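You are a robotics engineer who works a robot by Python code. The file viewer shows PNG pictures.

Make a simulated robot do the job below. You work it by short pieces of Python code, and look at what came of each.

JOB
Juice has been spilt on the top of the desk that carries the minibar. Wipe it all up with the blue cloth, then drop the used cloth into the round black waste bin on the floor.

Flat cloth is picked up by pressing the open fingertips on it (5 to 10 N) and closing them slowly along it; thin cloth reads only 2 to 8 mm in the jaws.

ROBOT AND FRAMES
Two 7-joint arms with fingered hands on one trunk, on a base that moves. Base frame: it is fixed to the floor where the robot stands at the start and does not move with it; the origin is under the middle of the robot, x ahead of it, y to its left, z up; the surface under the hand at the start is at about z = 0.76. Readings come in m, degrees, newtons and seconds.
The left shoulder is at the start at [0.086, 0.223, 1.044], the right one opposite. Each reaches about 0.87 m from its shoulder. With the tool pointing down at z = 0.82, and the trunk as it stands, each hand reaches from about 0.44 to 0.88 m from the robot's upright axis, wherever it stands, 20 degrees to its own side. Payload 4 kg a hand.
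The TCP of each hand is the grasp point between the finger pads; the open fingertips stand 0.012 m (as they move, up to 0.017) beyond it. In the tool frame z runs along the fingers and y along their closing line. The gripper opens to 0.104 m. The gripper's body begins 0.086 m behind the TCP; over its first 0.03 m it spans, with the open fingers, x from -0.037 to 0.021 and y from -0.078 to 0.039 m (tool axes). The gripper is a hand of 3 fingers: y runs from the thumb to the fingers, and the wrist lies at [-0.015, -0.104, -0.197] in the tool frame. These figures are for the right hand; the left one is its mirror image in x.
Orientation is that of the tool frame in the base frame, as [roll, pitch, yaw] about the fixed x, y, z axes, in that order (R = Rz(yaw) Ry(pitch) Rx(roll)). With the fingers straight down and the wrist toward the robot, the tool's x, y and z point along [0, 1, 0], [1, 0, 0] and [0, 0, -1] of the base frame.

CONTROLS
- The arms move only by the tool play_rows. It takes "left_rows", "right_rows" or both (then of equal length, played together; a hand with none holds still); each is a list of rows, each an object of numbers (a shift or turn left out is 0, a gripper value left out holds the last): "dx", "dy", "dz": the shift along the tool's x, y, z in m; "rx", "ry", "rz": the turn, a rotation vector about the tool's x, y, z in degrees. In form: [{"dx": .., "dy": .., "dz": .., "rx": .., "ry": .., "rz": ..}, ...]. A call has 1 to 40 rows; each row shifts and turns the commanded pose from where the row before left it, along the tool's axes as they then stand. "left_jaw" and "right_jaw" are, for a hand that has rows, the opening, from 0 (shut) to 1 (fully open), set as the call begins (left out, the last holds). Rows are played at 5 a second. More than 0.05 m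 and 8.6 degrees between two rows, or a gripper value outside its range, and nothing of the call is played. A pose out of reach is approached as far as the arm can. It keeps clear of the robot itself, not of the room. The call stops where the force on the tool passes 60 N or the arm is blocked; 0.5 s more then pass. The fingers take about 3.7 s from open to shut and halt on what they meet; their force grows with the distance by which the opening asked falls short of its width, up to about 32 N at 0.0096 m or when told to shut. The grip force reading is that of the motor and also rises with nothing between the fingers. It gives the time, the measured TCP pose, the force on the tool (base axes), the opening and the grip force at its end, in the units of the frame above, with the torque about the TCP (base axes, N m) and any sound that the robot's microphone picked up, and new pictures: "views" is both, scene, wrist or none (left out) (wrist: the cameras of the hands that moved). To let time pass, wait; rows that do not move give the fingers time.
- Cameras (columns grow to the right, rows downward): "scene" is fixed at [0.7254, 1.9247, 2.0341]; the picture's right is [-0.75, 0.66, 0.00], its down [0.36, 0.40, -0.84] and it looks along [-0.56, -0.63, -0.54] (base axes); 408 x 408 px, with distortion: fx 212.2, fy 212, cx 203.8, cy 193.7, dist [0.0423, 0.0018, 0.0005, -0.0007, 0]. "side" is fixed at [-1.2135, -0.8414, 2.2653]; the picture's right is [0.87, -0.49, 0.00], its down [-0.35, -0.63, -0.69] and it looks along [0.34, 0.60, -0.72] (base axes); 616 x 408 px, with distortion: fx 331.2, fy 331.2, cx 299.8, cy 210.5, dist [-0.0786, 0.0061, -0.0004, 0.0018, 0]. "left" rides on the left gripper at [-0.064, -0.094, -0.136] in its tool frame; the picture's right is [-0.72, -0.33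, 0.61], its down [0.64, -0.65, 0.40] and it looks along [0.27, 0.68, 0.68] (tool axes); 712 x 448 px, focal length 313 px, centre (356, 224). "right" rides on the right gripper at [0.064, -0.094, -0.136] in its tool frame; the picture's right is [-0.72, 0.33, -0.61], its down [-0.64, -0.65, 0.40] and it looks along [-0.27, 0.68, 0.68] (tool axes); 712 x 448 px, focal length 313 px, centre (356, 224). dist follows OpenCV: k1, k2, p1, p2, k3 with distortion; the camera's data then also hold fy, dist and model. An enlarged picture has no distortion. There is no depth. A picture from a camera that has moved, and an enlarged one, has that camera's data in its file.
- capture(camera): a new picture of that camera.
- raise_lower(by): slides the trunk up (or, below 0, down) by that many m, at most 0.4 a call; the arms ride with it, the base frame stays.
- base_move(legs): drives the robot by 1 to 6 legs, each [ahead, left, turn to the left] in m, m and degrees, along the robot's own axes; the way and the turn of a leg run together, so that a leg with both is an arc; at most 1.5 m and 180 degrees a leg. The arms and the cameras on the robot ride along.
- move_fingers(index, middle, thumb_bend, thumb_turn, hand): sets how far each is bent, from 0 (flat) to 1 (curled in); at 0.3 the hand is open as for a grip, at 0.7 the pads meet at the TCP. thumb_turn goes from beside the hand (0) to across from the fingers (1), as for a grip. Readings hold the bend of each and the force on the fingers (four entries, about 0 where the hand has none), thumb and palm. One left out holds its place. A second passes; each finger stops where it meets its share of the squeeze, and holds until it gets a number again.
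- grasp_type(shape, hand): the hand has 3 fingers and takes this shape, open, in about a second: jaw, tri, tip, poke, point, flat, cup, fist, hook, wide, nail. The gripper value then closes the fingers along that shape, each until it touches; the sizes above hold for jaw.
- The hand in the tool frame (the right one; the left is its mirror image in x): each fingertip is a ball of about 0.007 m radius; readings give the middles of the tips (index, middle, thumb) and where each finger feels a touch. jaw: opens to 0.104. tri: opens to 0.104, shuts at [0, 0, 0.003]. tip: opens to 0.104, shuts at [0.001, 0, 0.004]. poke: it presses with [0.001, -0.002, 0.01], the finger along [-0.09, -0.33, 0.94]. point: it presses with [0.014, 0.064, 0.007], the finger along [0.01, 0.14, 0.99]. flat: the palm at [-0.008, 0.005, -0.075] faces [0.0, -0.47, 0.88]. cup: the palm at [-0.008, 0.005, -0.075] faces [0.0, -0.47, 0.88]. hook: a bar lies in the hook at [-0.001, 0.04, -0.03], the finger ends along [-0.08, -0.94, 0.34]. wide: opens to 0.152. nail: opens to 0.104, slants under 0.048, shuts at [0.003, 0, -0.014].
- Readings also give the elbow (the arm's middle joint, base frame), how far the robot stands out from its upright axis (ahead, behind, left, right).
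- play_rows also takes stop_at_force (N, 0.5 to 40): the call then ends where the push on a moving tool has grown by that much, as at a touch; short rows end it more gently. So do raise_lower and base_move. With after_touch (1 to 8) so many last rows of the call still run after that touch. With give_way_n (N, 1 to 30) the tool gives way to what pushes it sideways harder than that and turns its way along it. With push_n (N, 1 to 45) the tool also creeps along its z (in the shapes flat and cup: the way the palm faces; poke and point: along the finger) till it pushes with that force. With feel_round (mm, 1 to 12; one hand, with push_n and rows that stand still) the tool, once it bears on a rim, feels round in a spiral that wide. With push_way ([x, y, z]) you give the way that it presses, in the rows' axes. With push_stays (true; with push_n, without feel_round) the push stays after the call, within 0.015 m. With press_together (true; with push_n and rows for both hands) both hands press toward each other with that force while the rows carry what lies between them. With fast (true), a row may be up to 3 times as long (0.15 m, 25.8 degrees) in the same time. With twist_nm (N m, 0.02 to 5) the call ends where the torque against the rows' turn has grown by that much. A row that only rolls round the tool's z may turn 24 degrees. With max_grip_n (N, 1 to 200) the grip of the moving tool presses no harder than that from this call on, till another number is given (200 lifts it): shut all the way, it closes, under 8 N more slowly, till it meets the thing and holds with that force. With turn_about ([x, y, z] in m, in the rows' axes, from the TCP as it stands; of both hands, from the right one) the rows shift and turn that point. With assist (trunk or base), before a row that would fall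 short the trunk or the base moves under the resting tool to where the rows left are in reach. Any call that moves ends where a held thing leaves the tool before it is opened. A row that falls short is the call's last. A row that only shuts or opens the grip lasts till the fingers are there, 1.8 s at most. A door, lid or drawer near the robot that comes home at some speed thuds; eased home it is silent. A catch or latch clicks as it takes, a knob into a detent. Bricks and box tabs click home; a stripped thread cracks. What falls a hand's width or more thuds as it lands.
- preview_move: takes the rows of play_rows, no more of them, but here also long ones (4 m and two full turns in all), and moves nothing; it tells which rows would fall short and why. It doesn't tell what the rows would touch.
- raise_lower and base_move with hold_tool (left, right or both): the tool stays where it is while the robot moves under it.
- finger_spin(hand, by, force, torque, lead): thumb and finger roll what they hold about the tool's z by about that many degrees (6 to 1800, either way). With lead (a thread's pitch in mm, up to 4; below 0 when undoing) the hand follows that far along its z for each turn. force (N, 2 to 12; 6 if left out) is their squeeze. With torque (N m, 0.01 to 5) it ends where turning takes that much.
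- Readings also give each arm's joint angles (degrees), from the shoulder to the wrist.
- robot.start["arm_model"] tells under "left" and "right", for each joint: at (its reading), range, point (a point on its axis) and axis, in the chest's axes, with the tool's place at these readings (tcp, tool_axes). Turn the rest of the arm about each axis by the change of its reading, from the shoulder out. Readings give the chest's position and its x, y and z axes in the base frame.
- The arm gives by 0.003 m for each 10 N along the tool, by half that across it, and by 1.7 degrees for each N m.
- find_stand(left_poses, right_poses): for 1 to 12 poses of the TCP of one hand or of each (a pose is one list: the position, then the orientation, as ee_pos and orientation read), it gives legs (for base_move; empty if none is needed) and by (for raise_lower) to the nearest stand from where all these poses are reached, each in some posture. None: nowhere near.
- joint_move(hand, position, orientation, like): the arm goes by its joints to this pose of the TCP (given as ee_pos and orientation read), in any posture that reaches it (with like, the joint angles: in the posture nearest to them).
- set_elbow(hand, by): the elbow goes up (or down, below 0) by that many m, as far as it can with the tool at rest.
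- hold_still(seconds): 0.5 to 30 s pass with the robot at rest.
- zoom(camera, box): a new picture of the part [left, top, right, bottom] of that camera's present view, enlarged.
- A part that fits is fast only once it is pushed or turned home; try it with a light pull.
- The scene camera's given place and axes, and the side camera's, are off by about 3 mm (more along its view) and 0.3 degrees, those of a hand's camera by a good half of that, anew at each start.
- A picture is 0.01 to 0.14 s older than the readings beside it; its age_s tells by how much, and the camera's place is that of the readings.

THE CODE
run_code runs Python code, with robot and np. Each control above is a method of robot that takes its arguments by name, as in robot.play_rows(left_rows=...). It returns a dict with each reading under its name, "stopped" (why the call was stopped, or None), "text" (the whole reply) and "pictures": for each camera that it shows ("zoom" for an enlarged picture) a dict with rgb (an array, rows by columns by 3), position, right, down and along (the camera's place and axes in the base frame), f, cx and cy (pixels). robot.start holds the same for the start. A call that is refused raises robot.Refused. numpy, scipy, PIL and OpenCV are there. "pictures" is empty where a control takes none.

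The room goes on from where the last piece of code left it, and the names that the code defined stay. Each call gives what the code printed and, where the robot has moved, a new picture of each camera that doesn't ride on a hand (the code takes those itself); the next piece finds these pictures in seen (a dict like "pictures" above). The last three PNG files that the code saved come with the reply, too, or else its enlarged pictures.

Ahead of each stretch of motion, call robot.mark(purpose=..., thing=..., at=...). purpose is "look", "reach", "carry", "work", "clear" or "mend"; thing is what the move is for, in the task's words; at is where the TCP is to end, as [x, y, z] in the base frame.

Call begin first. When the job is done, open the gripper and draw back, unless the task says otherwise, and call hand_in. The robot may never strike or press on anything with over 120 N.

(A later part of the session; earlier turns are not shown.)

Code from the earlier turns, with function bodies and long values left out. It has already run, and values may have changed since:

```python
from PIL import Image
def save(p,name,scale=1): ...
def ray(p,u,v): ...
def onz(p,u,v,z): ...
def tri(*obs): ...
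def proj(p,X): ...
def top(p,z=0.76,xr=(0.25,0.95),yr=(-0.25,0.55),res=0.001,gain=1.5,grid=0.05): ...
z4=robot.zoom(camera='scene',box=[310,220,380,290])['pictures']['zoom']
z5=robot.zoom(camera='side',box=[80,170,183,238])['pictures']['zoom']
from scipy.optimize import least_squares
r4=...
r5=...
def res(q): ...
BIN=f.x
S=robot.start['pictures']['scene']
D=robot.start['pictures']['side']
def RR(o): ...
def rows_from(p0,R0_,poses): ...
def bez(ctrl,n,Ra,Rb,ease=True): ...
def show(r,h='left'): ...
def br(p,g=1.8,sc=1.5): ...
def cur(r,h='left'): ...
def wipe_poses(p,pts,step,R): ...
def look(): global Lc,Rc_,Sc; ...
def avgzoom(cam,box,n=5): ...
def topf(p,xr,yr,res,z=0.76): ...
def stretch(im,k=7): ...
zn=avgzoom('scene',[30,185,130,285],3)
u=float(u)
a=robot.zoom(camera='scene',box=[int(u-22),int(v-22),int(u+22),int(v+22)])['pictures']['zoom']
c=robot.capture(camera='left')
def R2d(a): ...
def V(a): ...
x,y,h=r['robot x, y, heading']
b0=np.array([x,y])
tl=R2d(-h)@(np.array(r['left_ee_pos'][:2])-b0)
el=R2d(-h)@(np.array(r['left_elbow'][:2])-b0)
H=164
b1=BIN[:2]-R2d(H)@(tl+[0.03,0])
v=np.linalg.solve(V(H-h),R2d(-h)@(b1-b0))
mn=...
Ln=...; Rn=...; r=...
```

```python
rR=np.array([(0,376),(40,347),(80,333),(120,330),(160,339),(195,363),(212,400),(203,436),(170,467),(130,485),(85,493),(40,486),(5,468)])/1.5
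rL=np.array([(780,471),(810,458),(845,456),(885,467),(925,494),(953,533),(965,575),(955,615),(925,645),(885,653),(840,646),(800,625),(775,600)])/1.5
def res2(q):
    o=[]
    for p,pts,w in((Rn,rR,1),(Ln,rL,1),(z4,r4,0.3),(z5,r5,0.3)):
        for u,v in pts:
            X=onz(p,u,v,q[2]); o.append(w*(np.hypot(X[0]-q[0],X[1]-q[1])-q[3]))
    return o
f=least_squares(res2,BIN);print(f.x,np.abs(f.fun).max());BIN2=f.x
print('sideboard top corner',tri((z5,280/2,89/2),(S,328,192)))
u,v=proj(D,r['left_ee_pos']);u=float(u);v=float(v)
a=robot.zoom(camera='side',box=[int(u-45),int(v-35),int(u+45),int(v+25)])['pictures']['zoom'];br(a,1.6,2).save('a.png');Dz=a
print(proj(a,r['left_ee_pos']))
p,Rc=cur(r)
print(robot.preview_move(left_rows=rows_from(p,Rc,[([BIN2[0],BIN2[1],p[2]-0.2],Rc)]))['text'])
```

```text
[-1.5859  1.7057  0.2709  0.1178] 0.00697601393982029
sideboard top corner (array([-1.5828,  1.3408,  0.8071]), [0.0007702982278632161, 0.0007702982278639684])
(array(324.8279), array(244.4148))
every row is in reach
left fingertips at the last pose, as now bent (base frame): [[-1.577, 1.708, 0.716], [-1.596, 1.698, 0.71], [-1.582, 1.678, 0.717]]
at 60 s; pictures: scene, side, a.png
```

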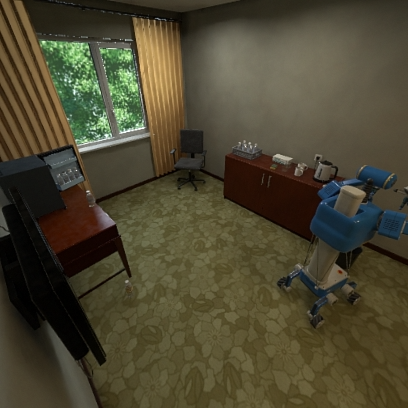

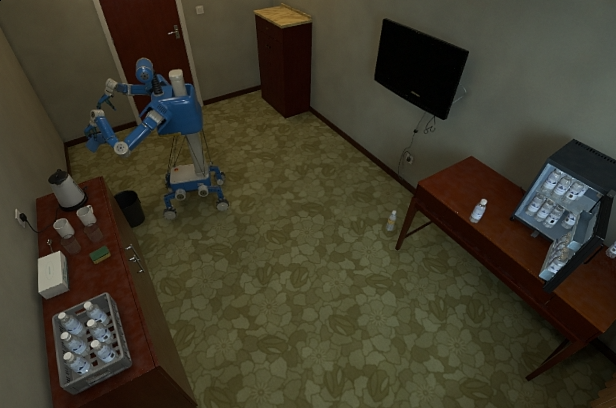

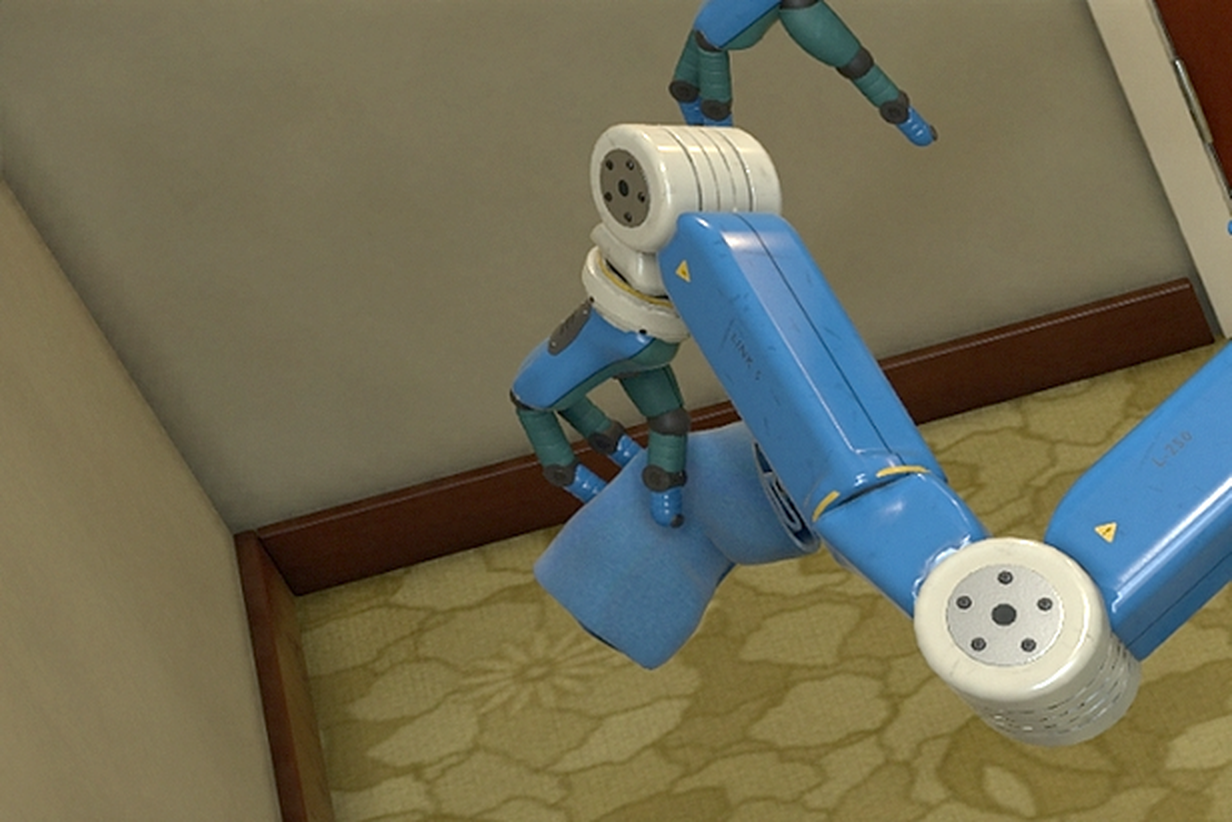

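```python
T=np.array([BIN2[0]-0.002,BIN2[1]+0.005,0.325])
robot.mark(purpose='carry',thing='used cloth',at=[float(t) for t in T])
r=robot.raise_lower(by=-0.4);show(r)
if not r['stopped']:
    p,Rc=cur(r)
    poses=bez([p,[T[0],T[1],p[2]-0.06],[T[0],T[1],T[2]+0.08],T],8,Rc,Rc)
    r=robot.play_rows(left_rows=rows_from(p,Rc,poses));show(r)
Rn=robot.capture(camera='right')['pictures']['right'];br(Rn,1.4).save('a.png')
Ln=robot.capture(camera='left')['pictures']['left'];br(Ln,1.4).save('b.png')
a=robot.zoom(camera='side',box=[80,160,183,228])['pictures']['zoom'];br(a,1.6,2).save('c.png')
```

```text
stopped None t 65.8
  ee_pos [-1.571, 1.6849, 0.5159]
  orientation [179.6, 0.2, -105.8]
  ft_force [-0.5, 0.6, -1.1]
  wrist_torque [0.09, 0.05, -0.01]
  width 0.0001
  grasp_force 32.4
  finger forces [0.0, 0.0, 0.1, 0.0, 0.0, 0.0]
  fingertips [[-0.0041, -0.0101, -0.001], [0.0087, 0.0068, 0.0056], [0.0246, -0.0121, -0.0027]]
  joint angles [51.0, 46.4, -24.2, 115.3, 45.5, -103.0, 48.9]
  elbow [-1.3943, 1.3845, 0.5377]
  robot x, y, heading [-0.969, 1.6865, 164.2]
  chest position [-0.9698, 1.6897, 0.6354]
  stands out [0.625, 0.344, 0.487, 0.461]
stopped None t 68.5
  ee_pos [-1.5878, 1.7117, 0.3252]
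  orientation [179.6, 0.2, -105.8]
  ft_force [-0.4, -0.4, 0.4]
  wrist_torque [0.1, 0.0, -0.02]
  width 0.0001
  grasp_force 31.9
  finger forces [0.0, 0.1, 0.1, 0.0, 0.0, 0.1]
  fingertips [[-0.0041, -0.0101, -0.001], [0.0087, 0.0068, 0.0056], [0.0246, -0.0121, -0.0027]]
  joint angles [36.4, 39.7, -36.8, 105.8, 26.9, -81.2, 49.5]
  elbow [-1.3449, 1.3864, 0.451]
  robot x, y, heading [-0.969, 1.6865, 164.2]
  chest position [-0.9697, 1.6897, 0.6354]
  stands out [0.649, 0.345, 0.472, 0.461]
at 69 s; pictures: scene, side, a.png, b.png, c.png
```

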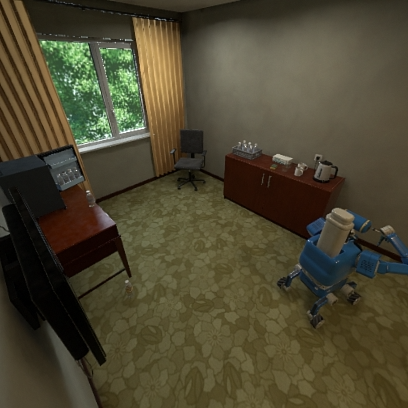

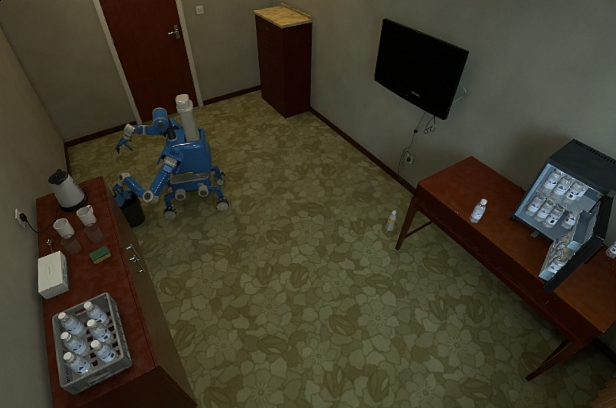

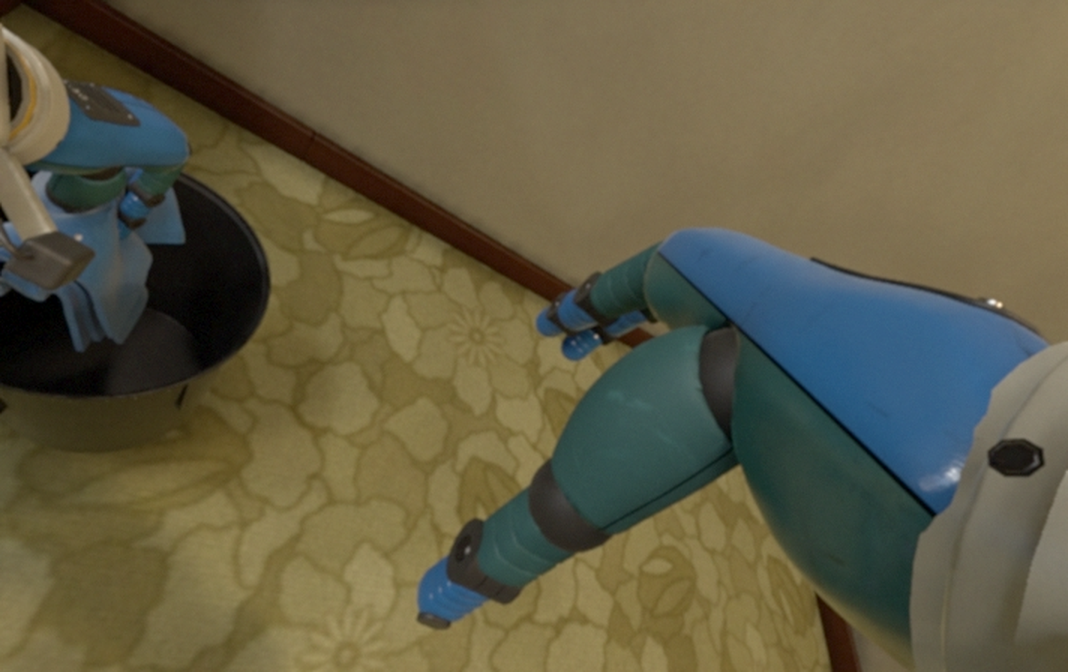

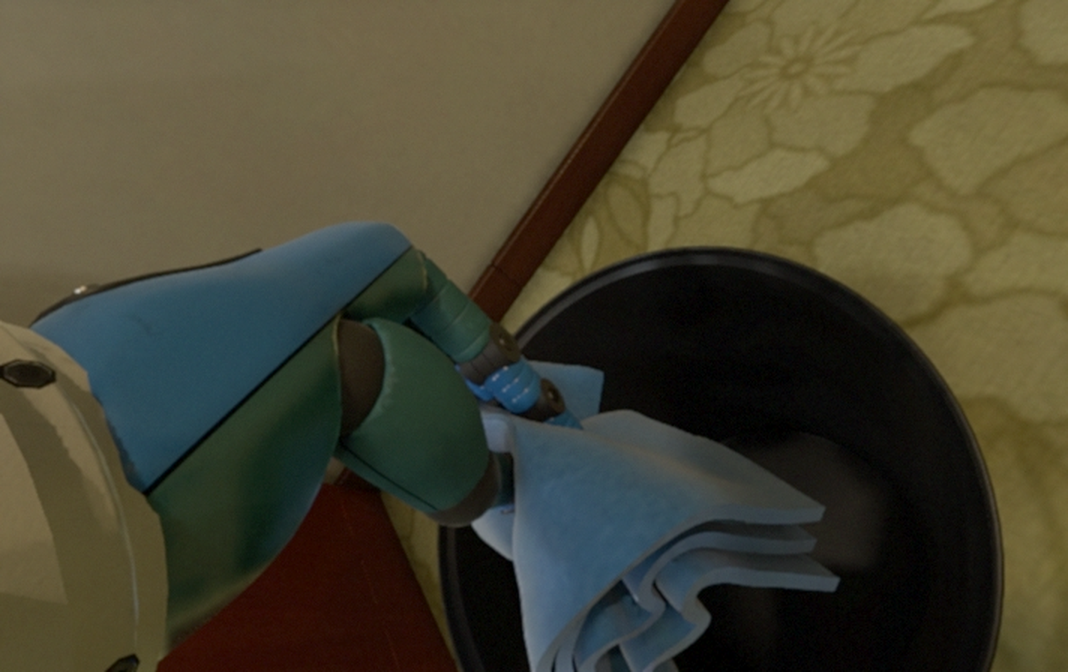

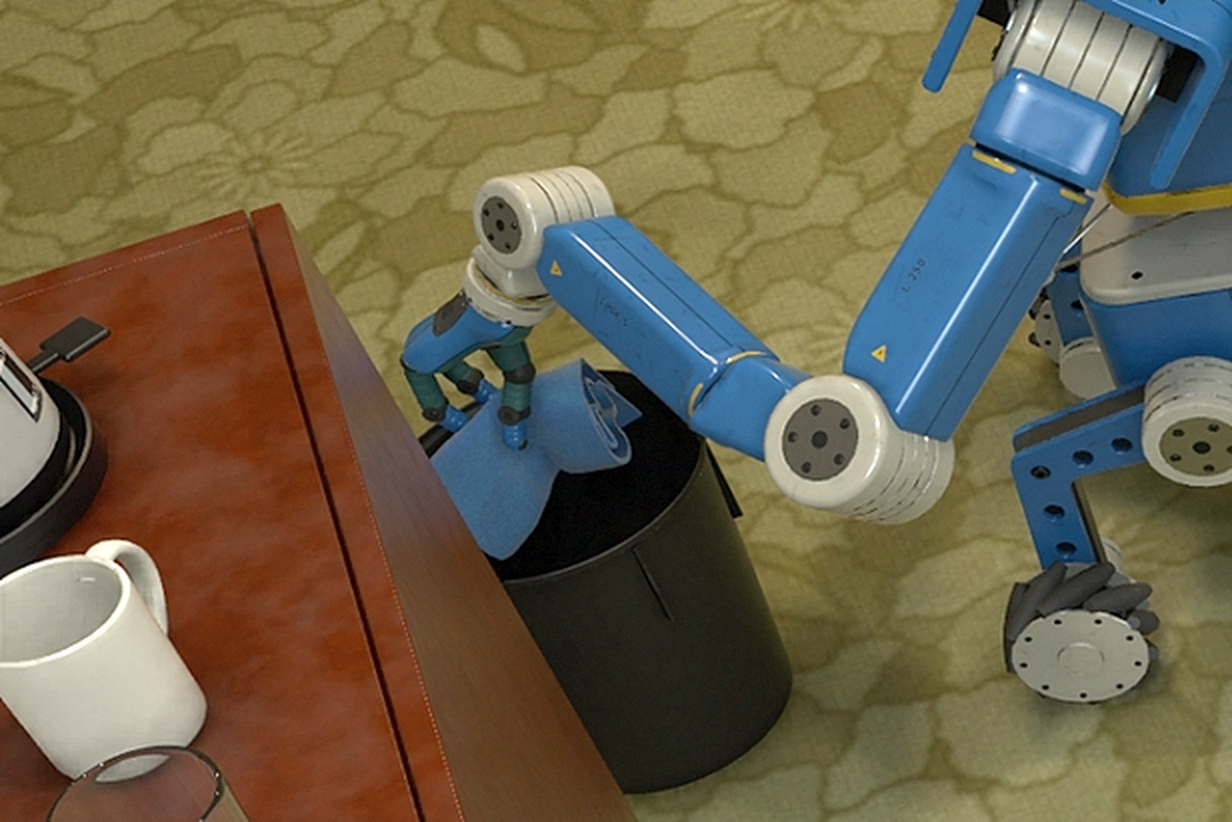

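```python
robot.mark(purpose='clear',thing='used cloth',at=[-1.588,1.711,0.283])
r=robot.play_rows(left_rows=[dict(dz=0.018),dict(dz=0.016),dict(dz=0.008)]+[dict(dz=0)]*12,left_jaw=1);show(r);print(r['text'][-150:])
Rn=robot.capture(camera='right')['pictures']['right'];br(Rn,1.4).save('a.png')
Ln=robot.capture(camera='left')['pictures']['left'];br(Ln,1.4).save('b.png')
a=robot.zoom(camera='side',box=[80,160,183,228])['pictures']['zoom'];br(a,1.6,2).save('c.png')
```

```text
stopped None t 71.8
  ee_pos [-1.5894, 1.7105, 0.2839]
  orientation [179.8, 0.0, -105.8]
  ft_force [0.2, 0.2, -0.1]
  wrist_torque [-0.02, -0.01, 0.0]
  width 0.0963
  grasp_force 0.2
  finger forces [0.0, 0.0, 0.0, 0.0, 0.0, 0.0]
  fingertips [[-0.0066, 0.0588, 0.0022], [0.0109, 0.0592, 0.0036], [-0.0004, -0.0601, 0.0027]]
  joint angles [34.2, 38.8, -39.7, 102.3, 24.0, -75.8, 50.3]
  elbow [-1.3353, 1.3882, 0.439]
  robot x, y, heading [-0.969, 1.6865, 164.2]
  chest position [-0.9697, 1.6898, 0.635]
  stands out [0.68, 0.345, 0.47, 0.461]
5, 0.47, 0.461]
chest position: [-0.9697, 1.6898, 0.635]
chest axes: [[-0.9626, 0.2709, -0.0027], [-0.2709, -0.9626, -0.0001], [-0.0026, 0.0006, 1.0]]
at 73 s; pictures: scene, side, a.png, b.png, c.png
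```

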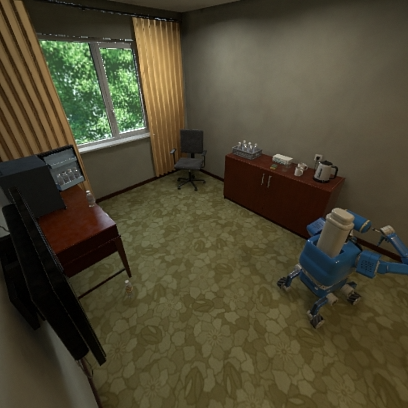

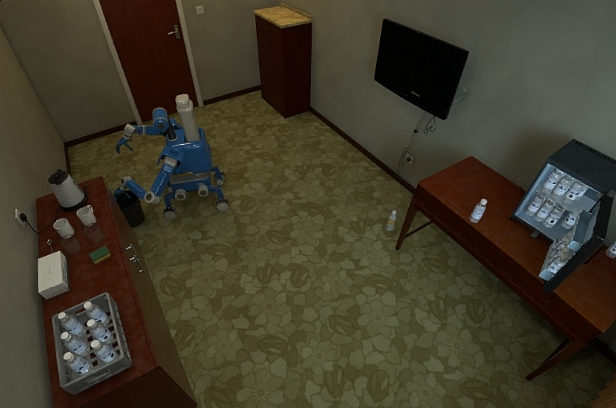

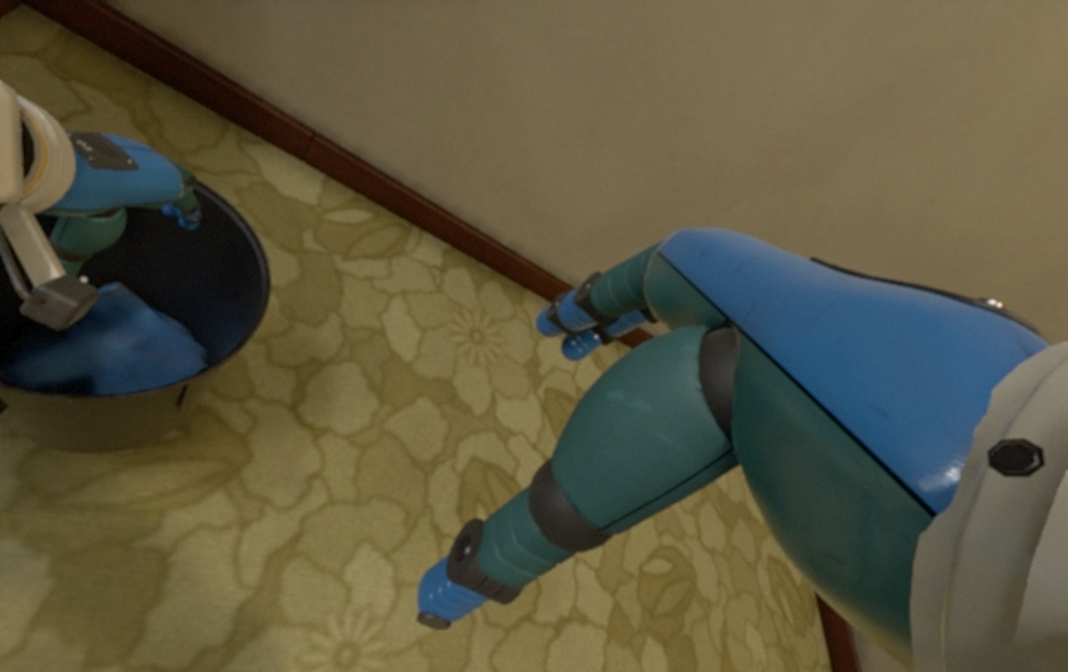

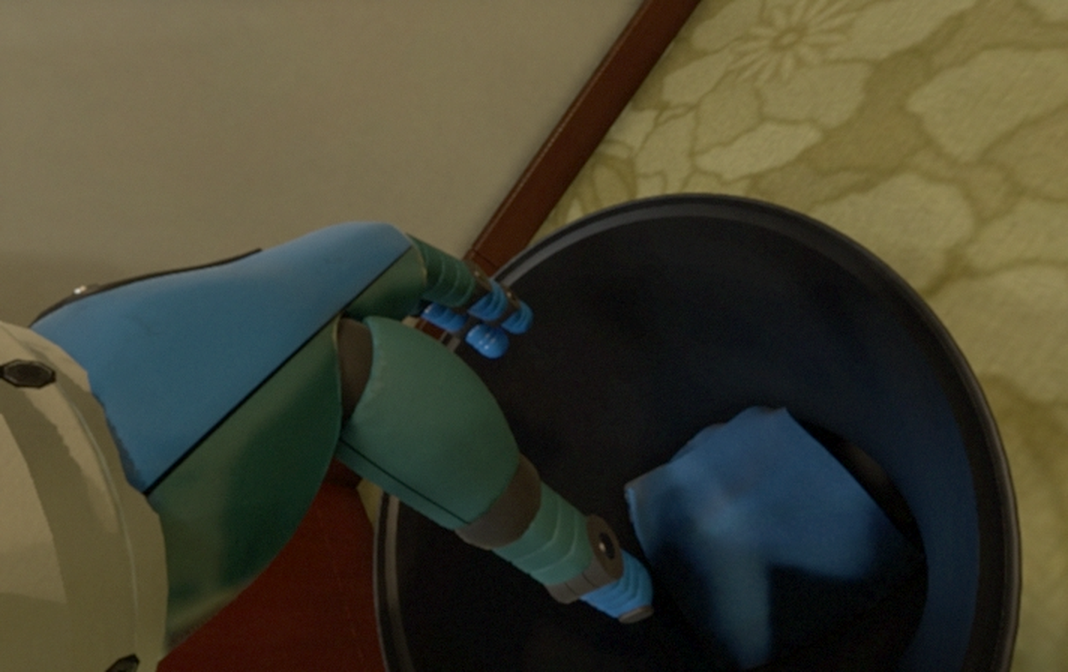

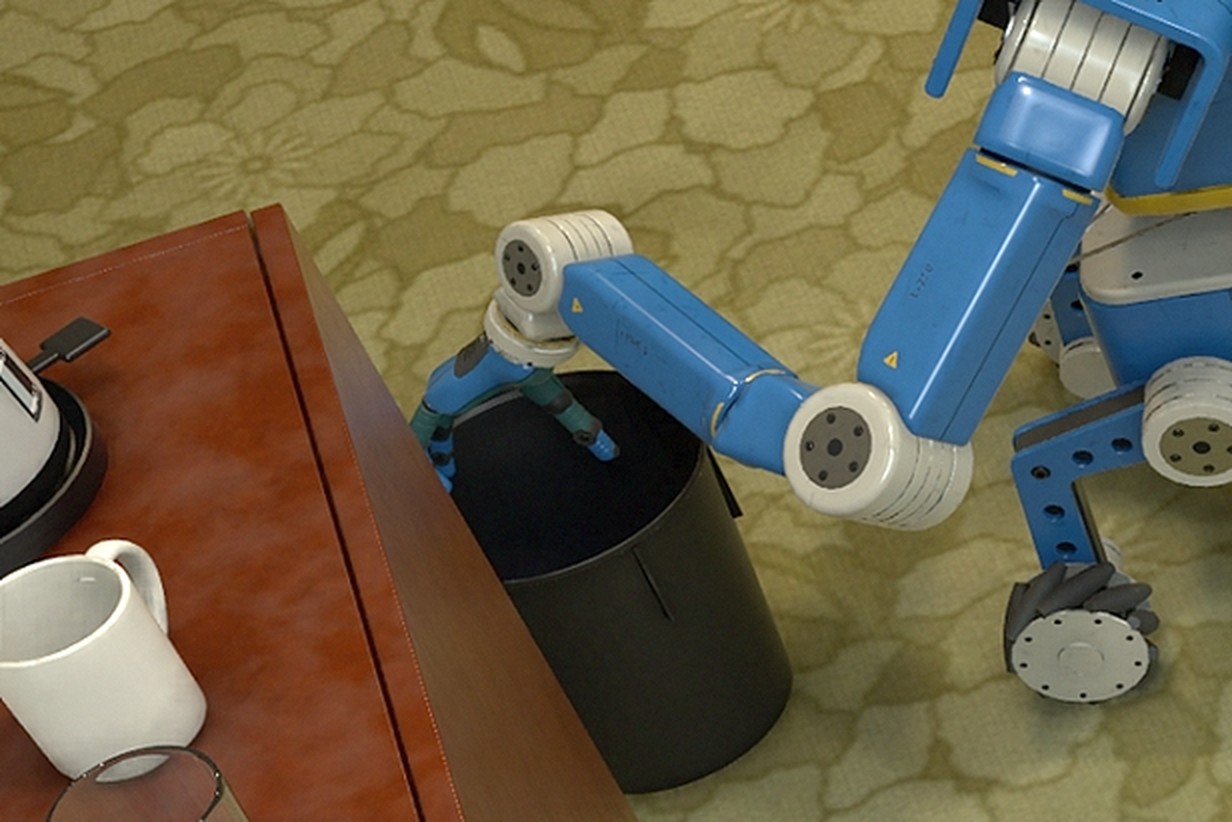

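```python
p,Rc=cur(r);E=np.array([-1.555,1.69,0.53])
robot.mark(purpose='clear',thing='waste bin',at=[float(e) for e in E])
poses=bez([p,p+[0,0,0.12],E],8,Rc,Rc)
r=robot.play_rows(left_rows=rows_from(p,Rc,poses),views='wrist');show(r)
br(r['pictures']['left'],1.5).save('a.png')
zn=avgzoom('scene',[55,185,125,255],4);dn=avgzoom('side',[425,150,527,218],4)
k3=dict(xr=(0.33,0.75),yr=(-0.13,0.25),res=0.0007)
Image.fromarray(np.hstack([stretch(topf(zn,**k3),6),stretch(topf(dn,**k3),9)])).save('b.png')
br(dn,1.5,2).save('c.png')
```

```text
stopped None t 75.7
  ee_pos [-1.5545, 1.6896, 0.5293]
  orientation [179.7, 0.1, -105.9]
  ft_force [0.4, 0.4, 0.5]
  wrist_torque [-0.01, -0.04, -0.01]
  width 0.0963
  grasp_force 0.1
  finger forces [0.0, 0.0, 0.0, 0.1, 0.1, 0.0]
  fingertips [[-0.0066, 0.0588, 0.0022], [0.0109, 0.0592, 0.0036], [-0.0004, -0.0601, 0.0027]]
  joint angles [54.8, 50.3, -27.8, 118.1, 50.4, -103.1, 54.4]
  elbow [-1.3981, 1.3773, 0.5654]
  robot x, y, heading [-0.969, 1.6865, 164.2]
  chest position [-0.9692, 1.6905, 0.6352]
  stands out [0.639, 0.345, 0.497, 0.461]
at 78 s; pictures: scene, side, a.png, b.png, c.png
```

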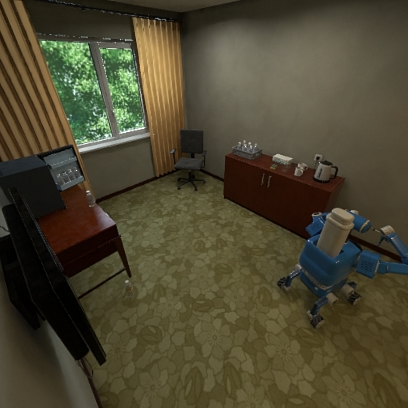

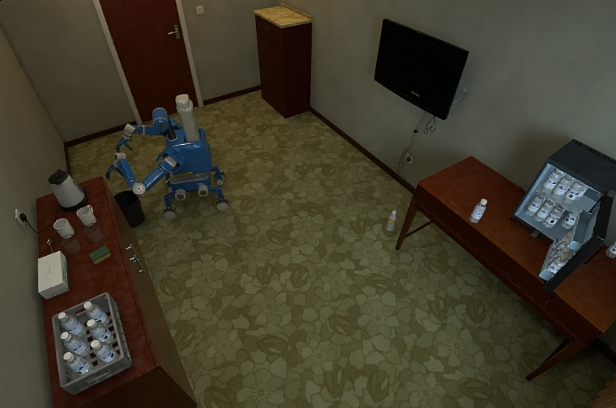

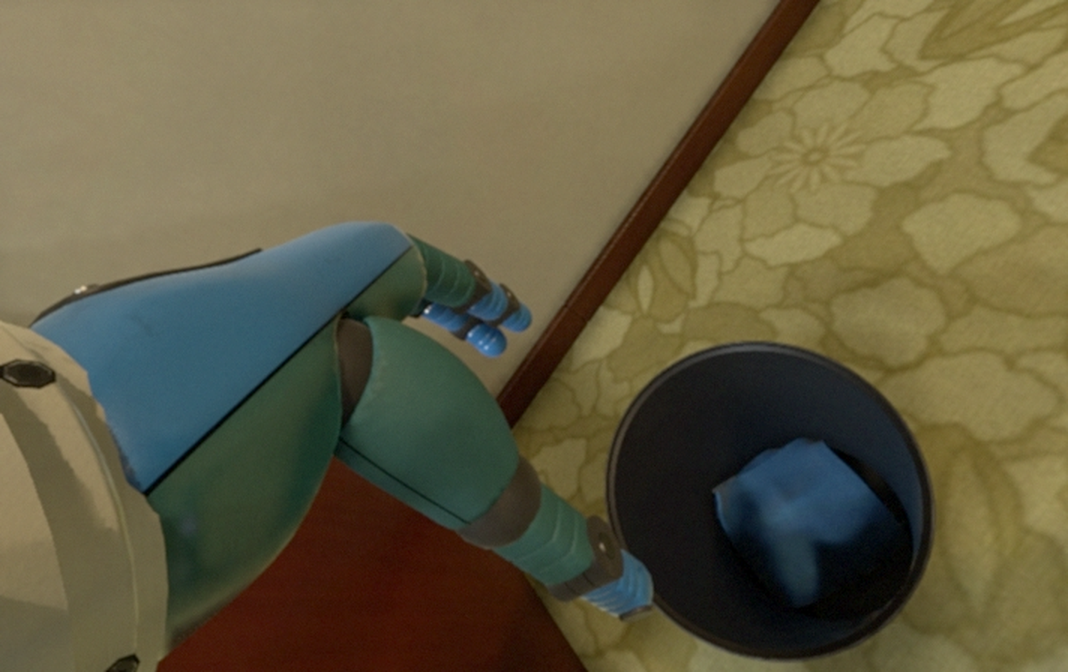

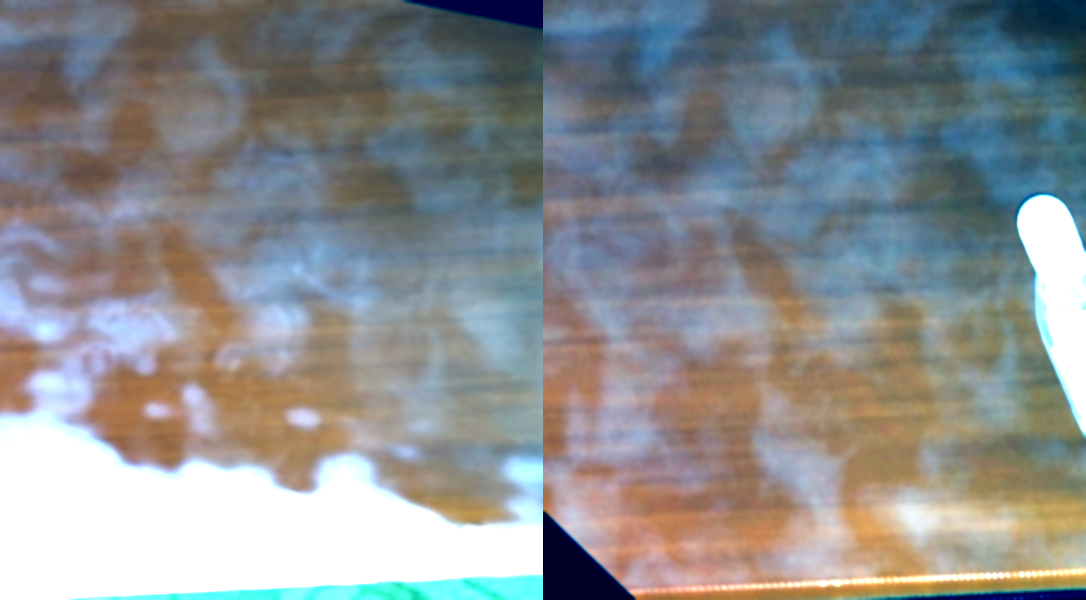

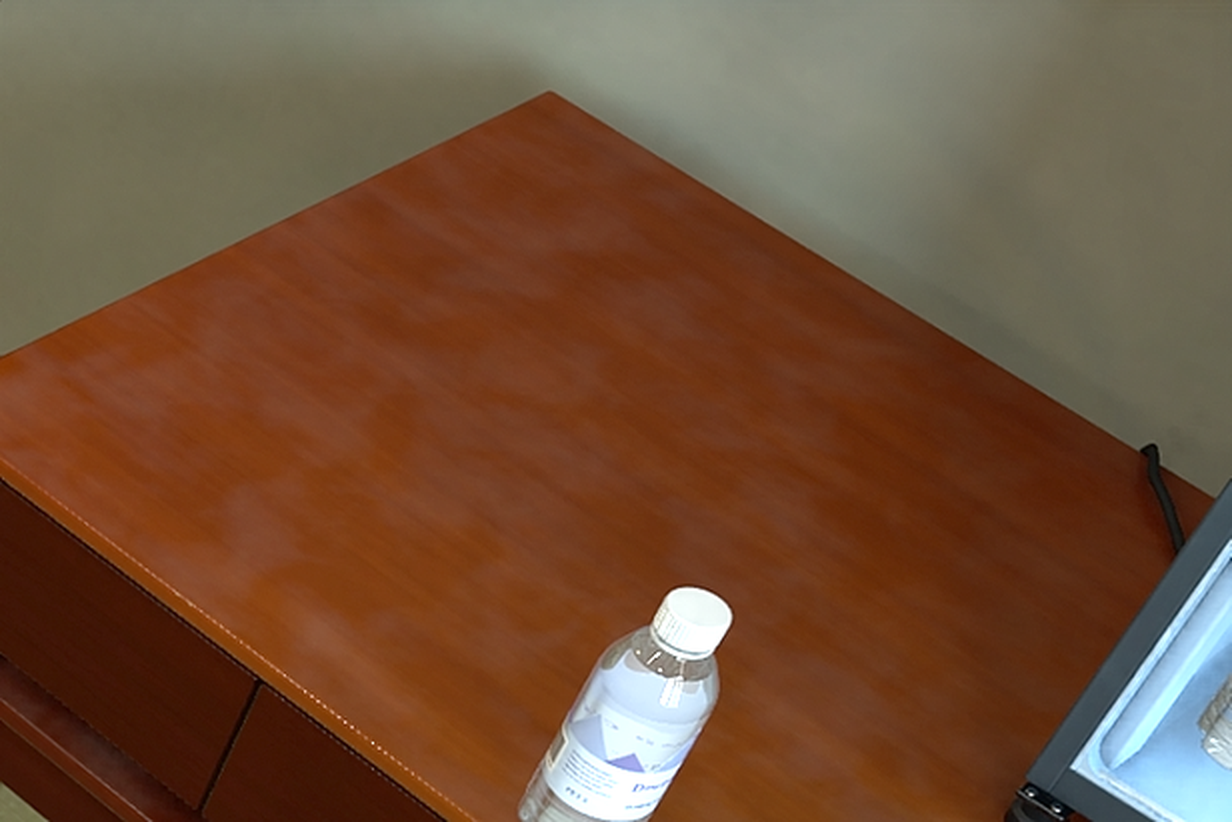

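Request:
hand_in()

```text
Handed in.
```

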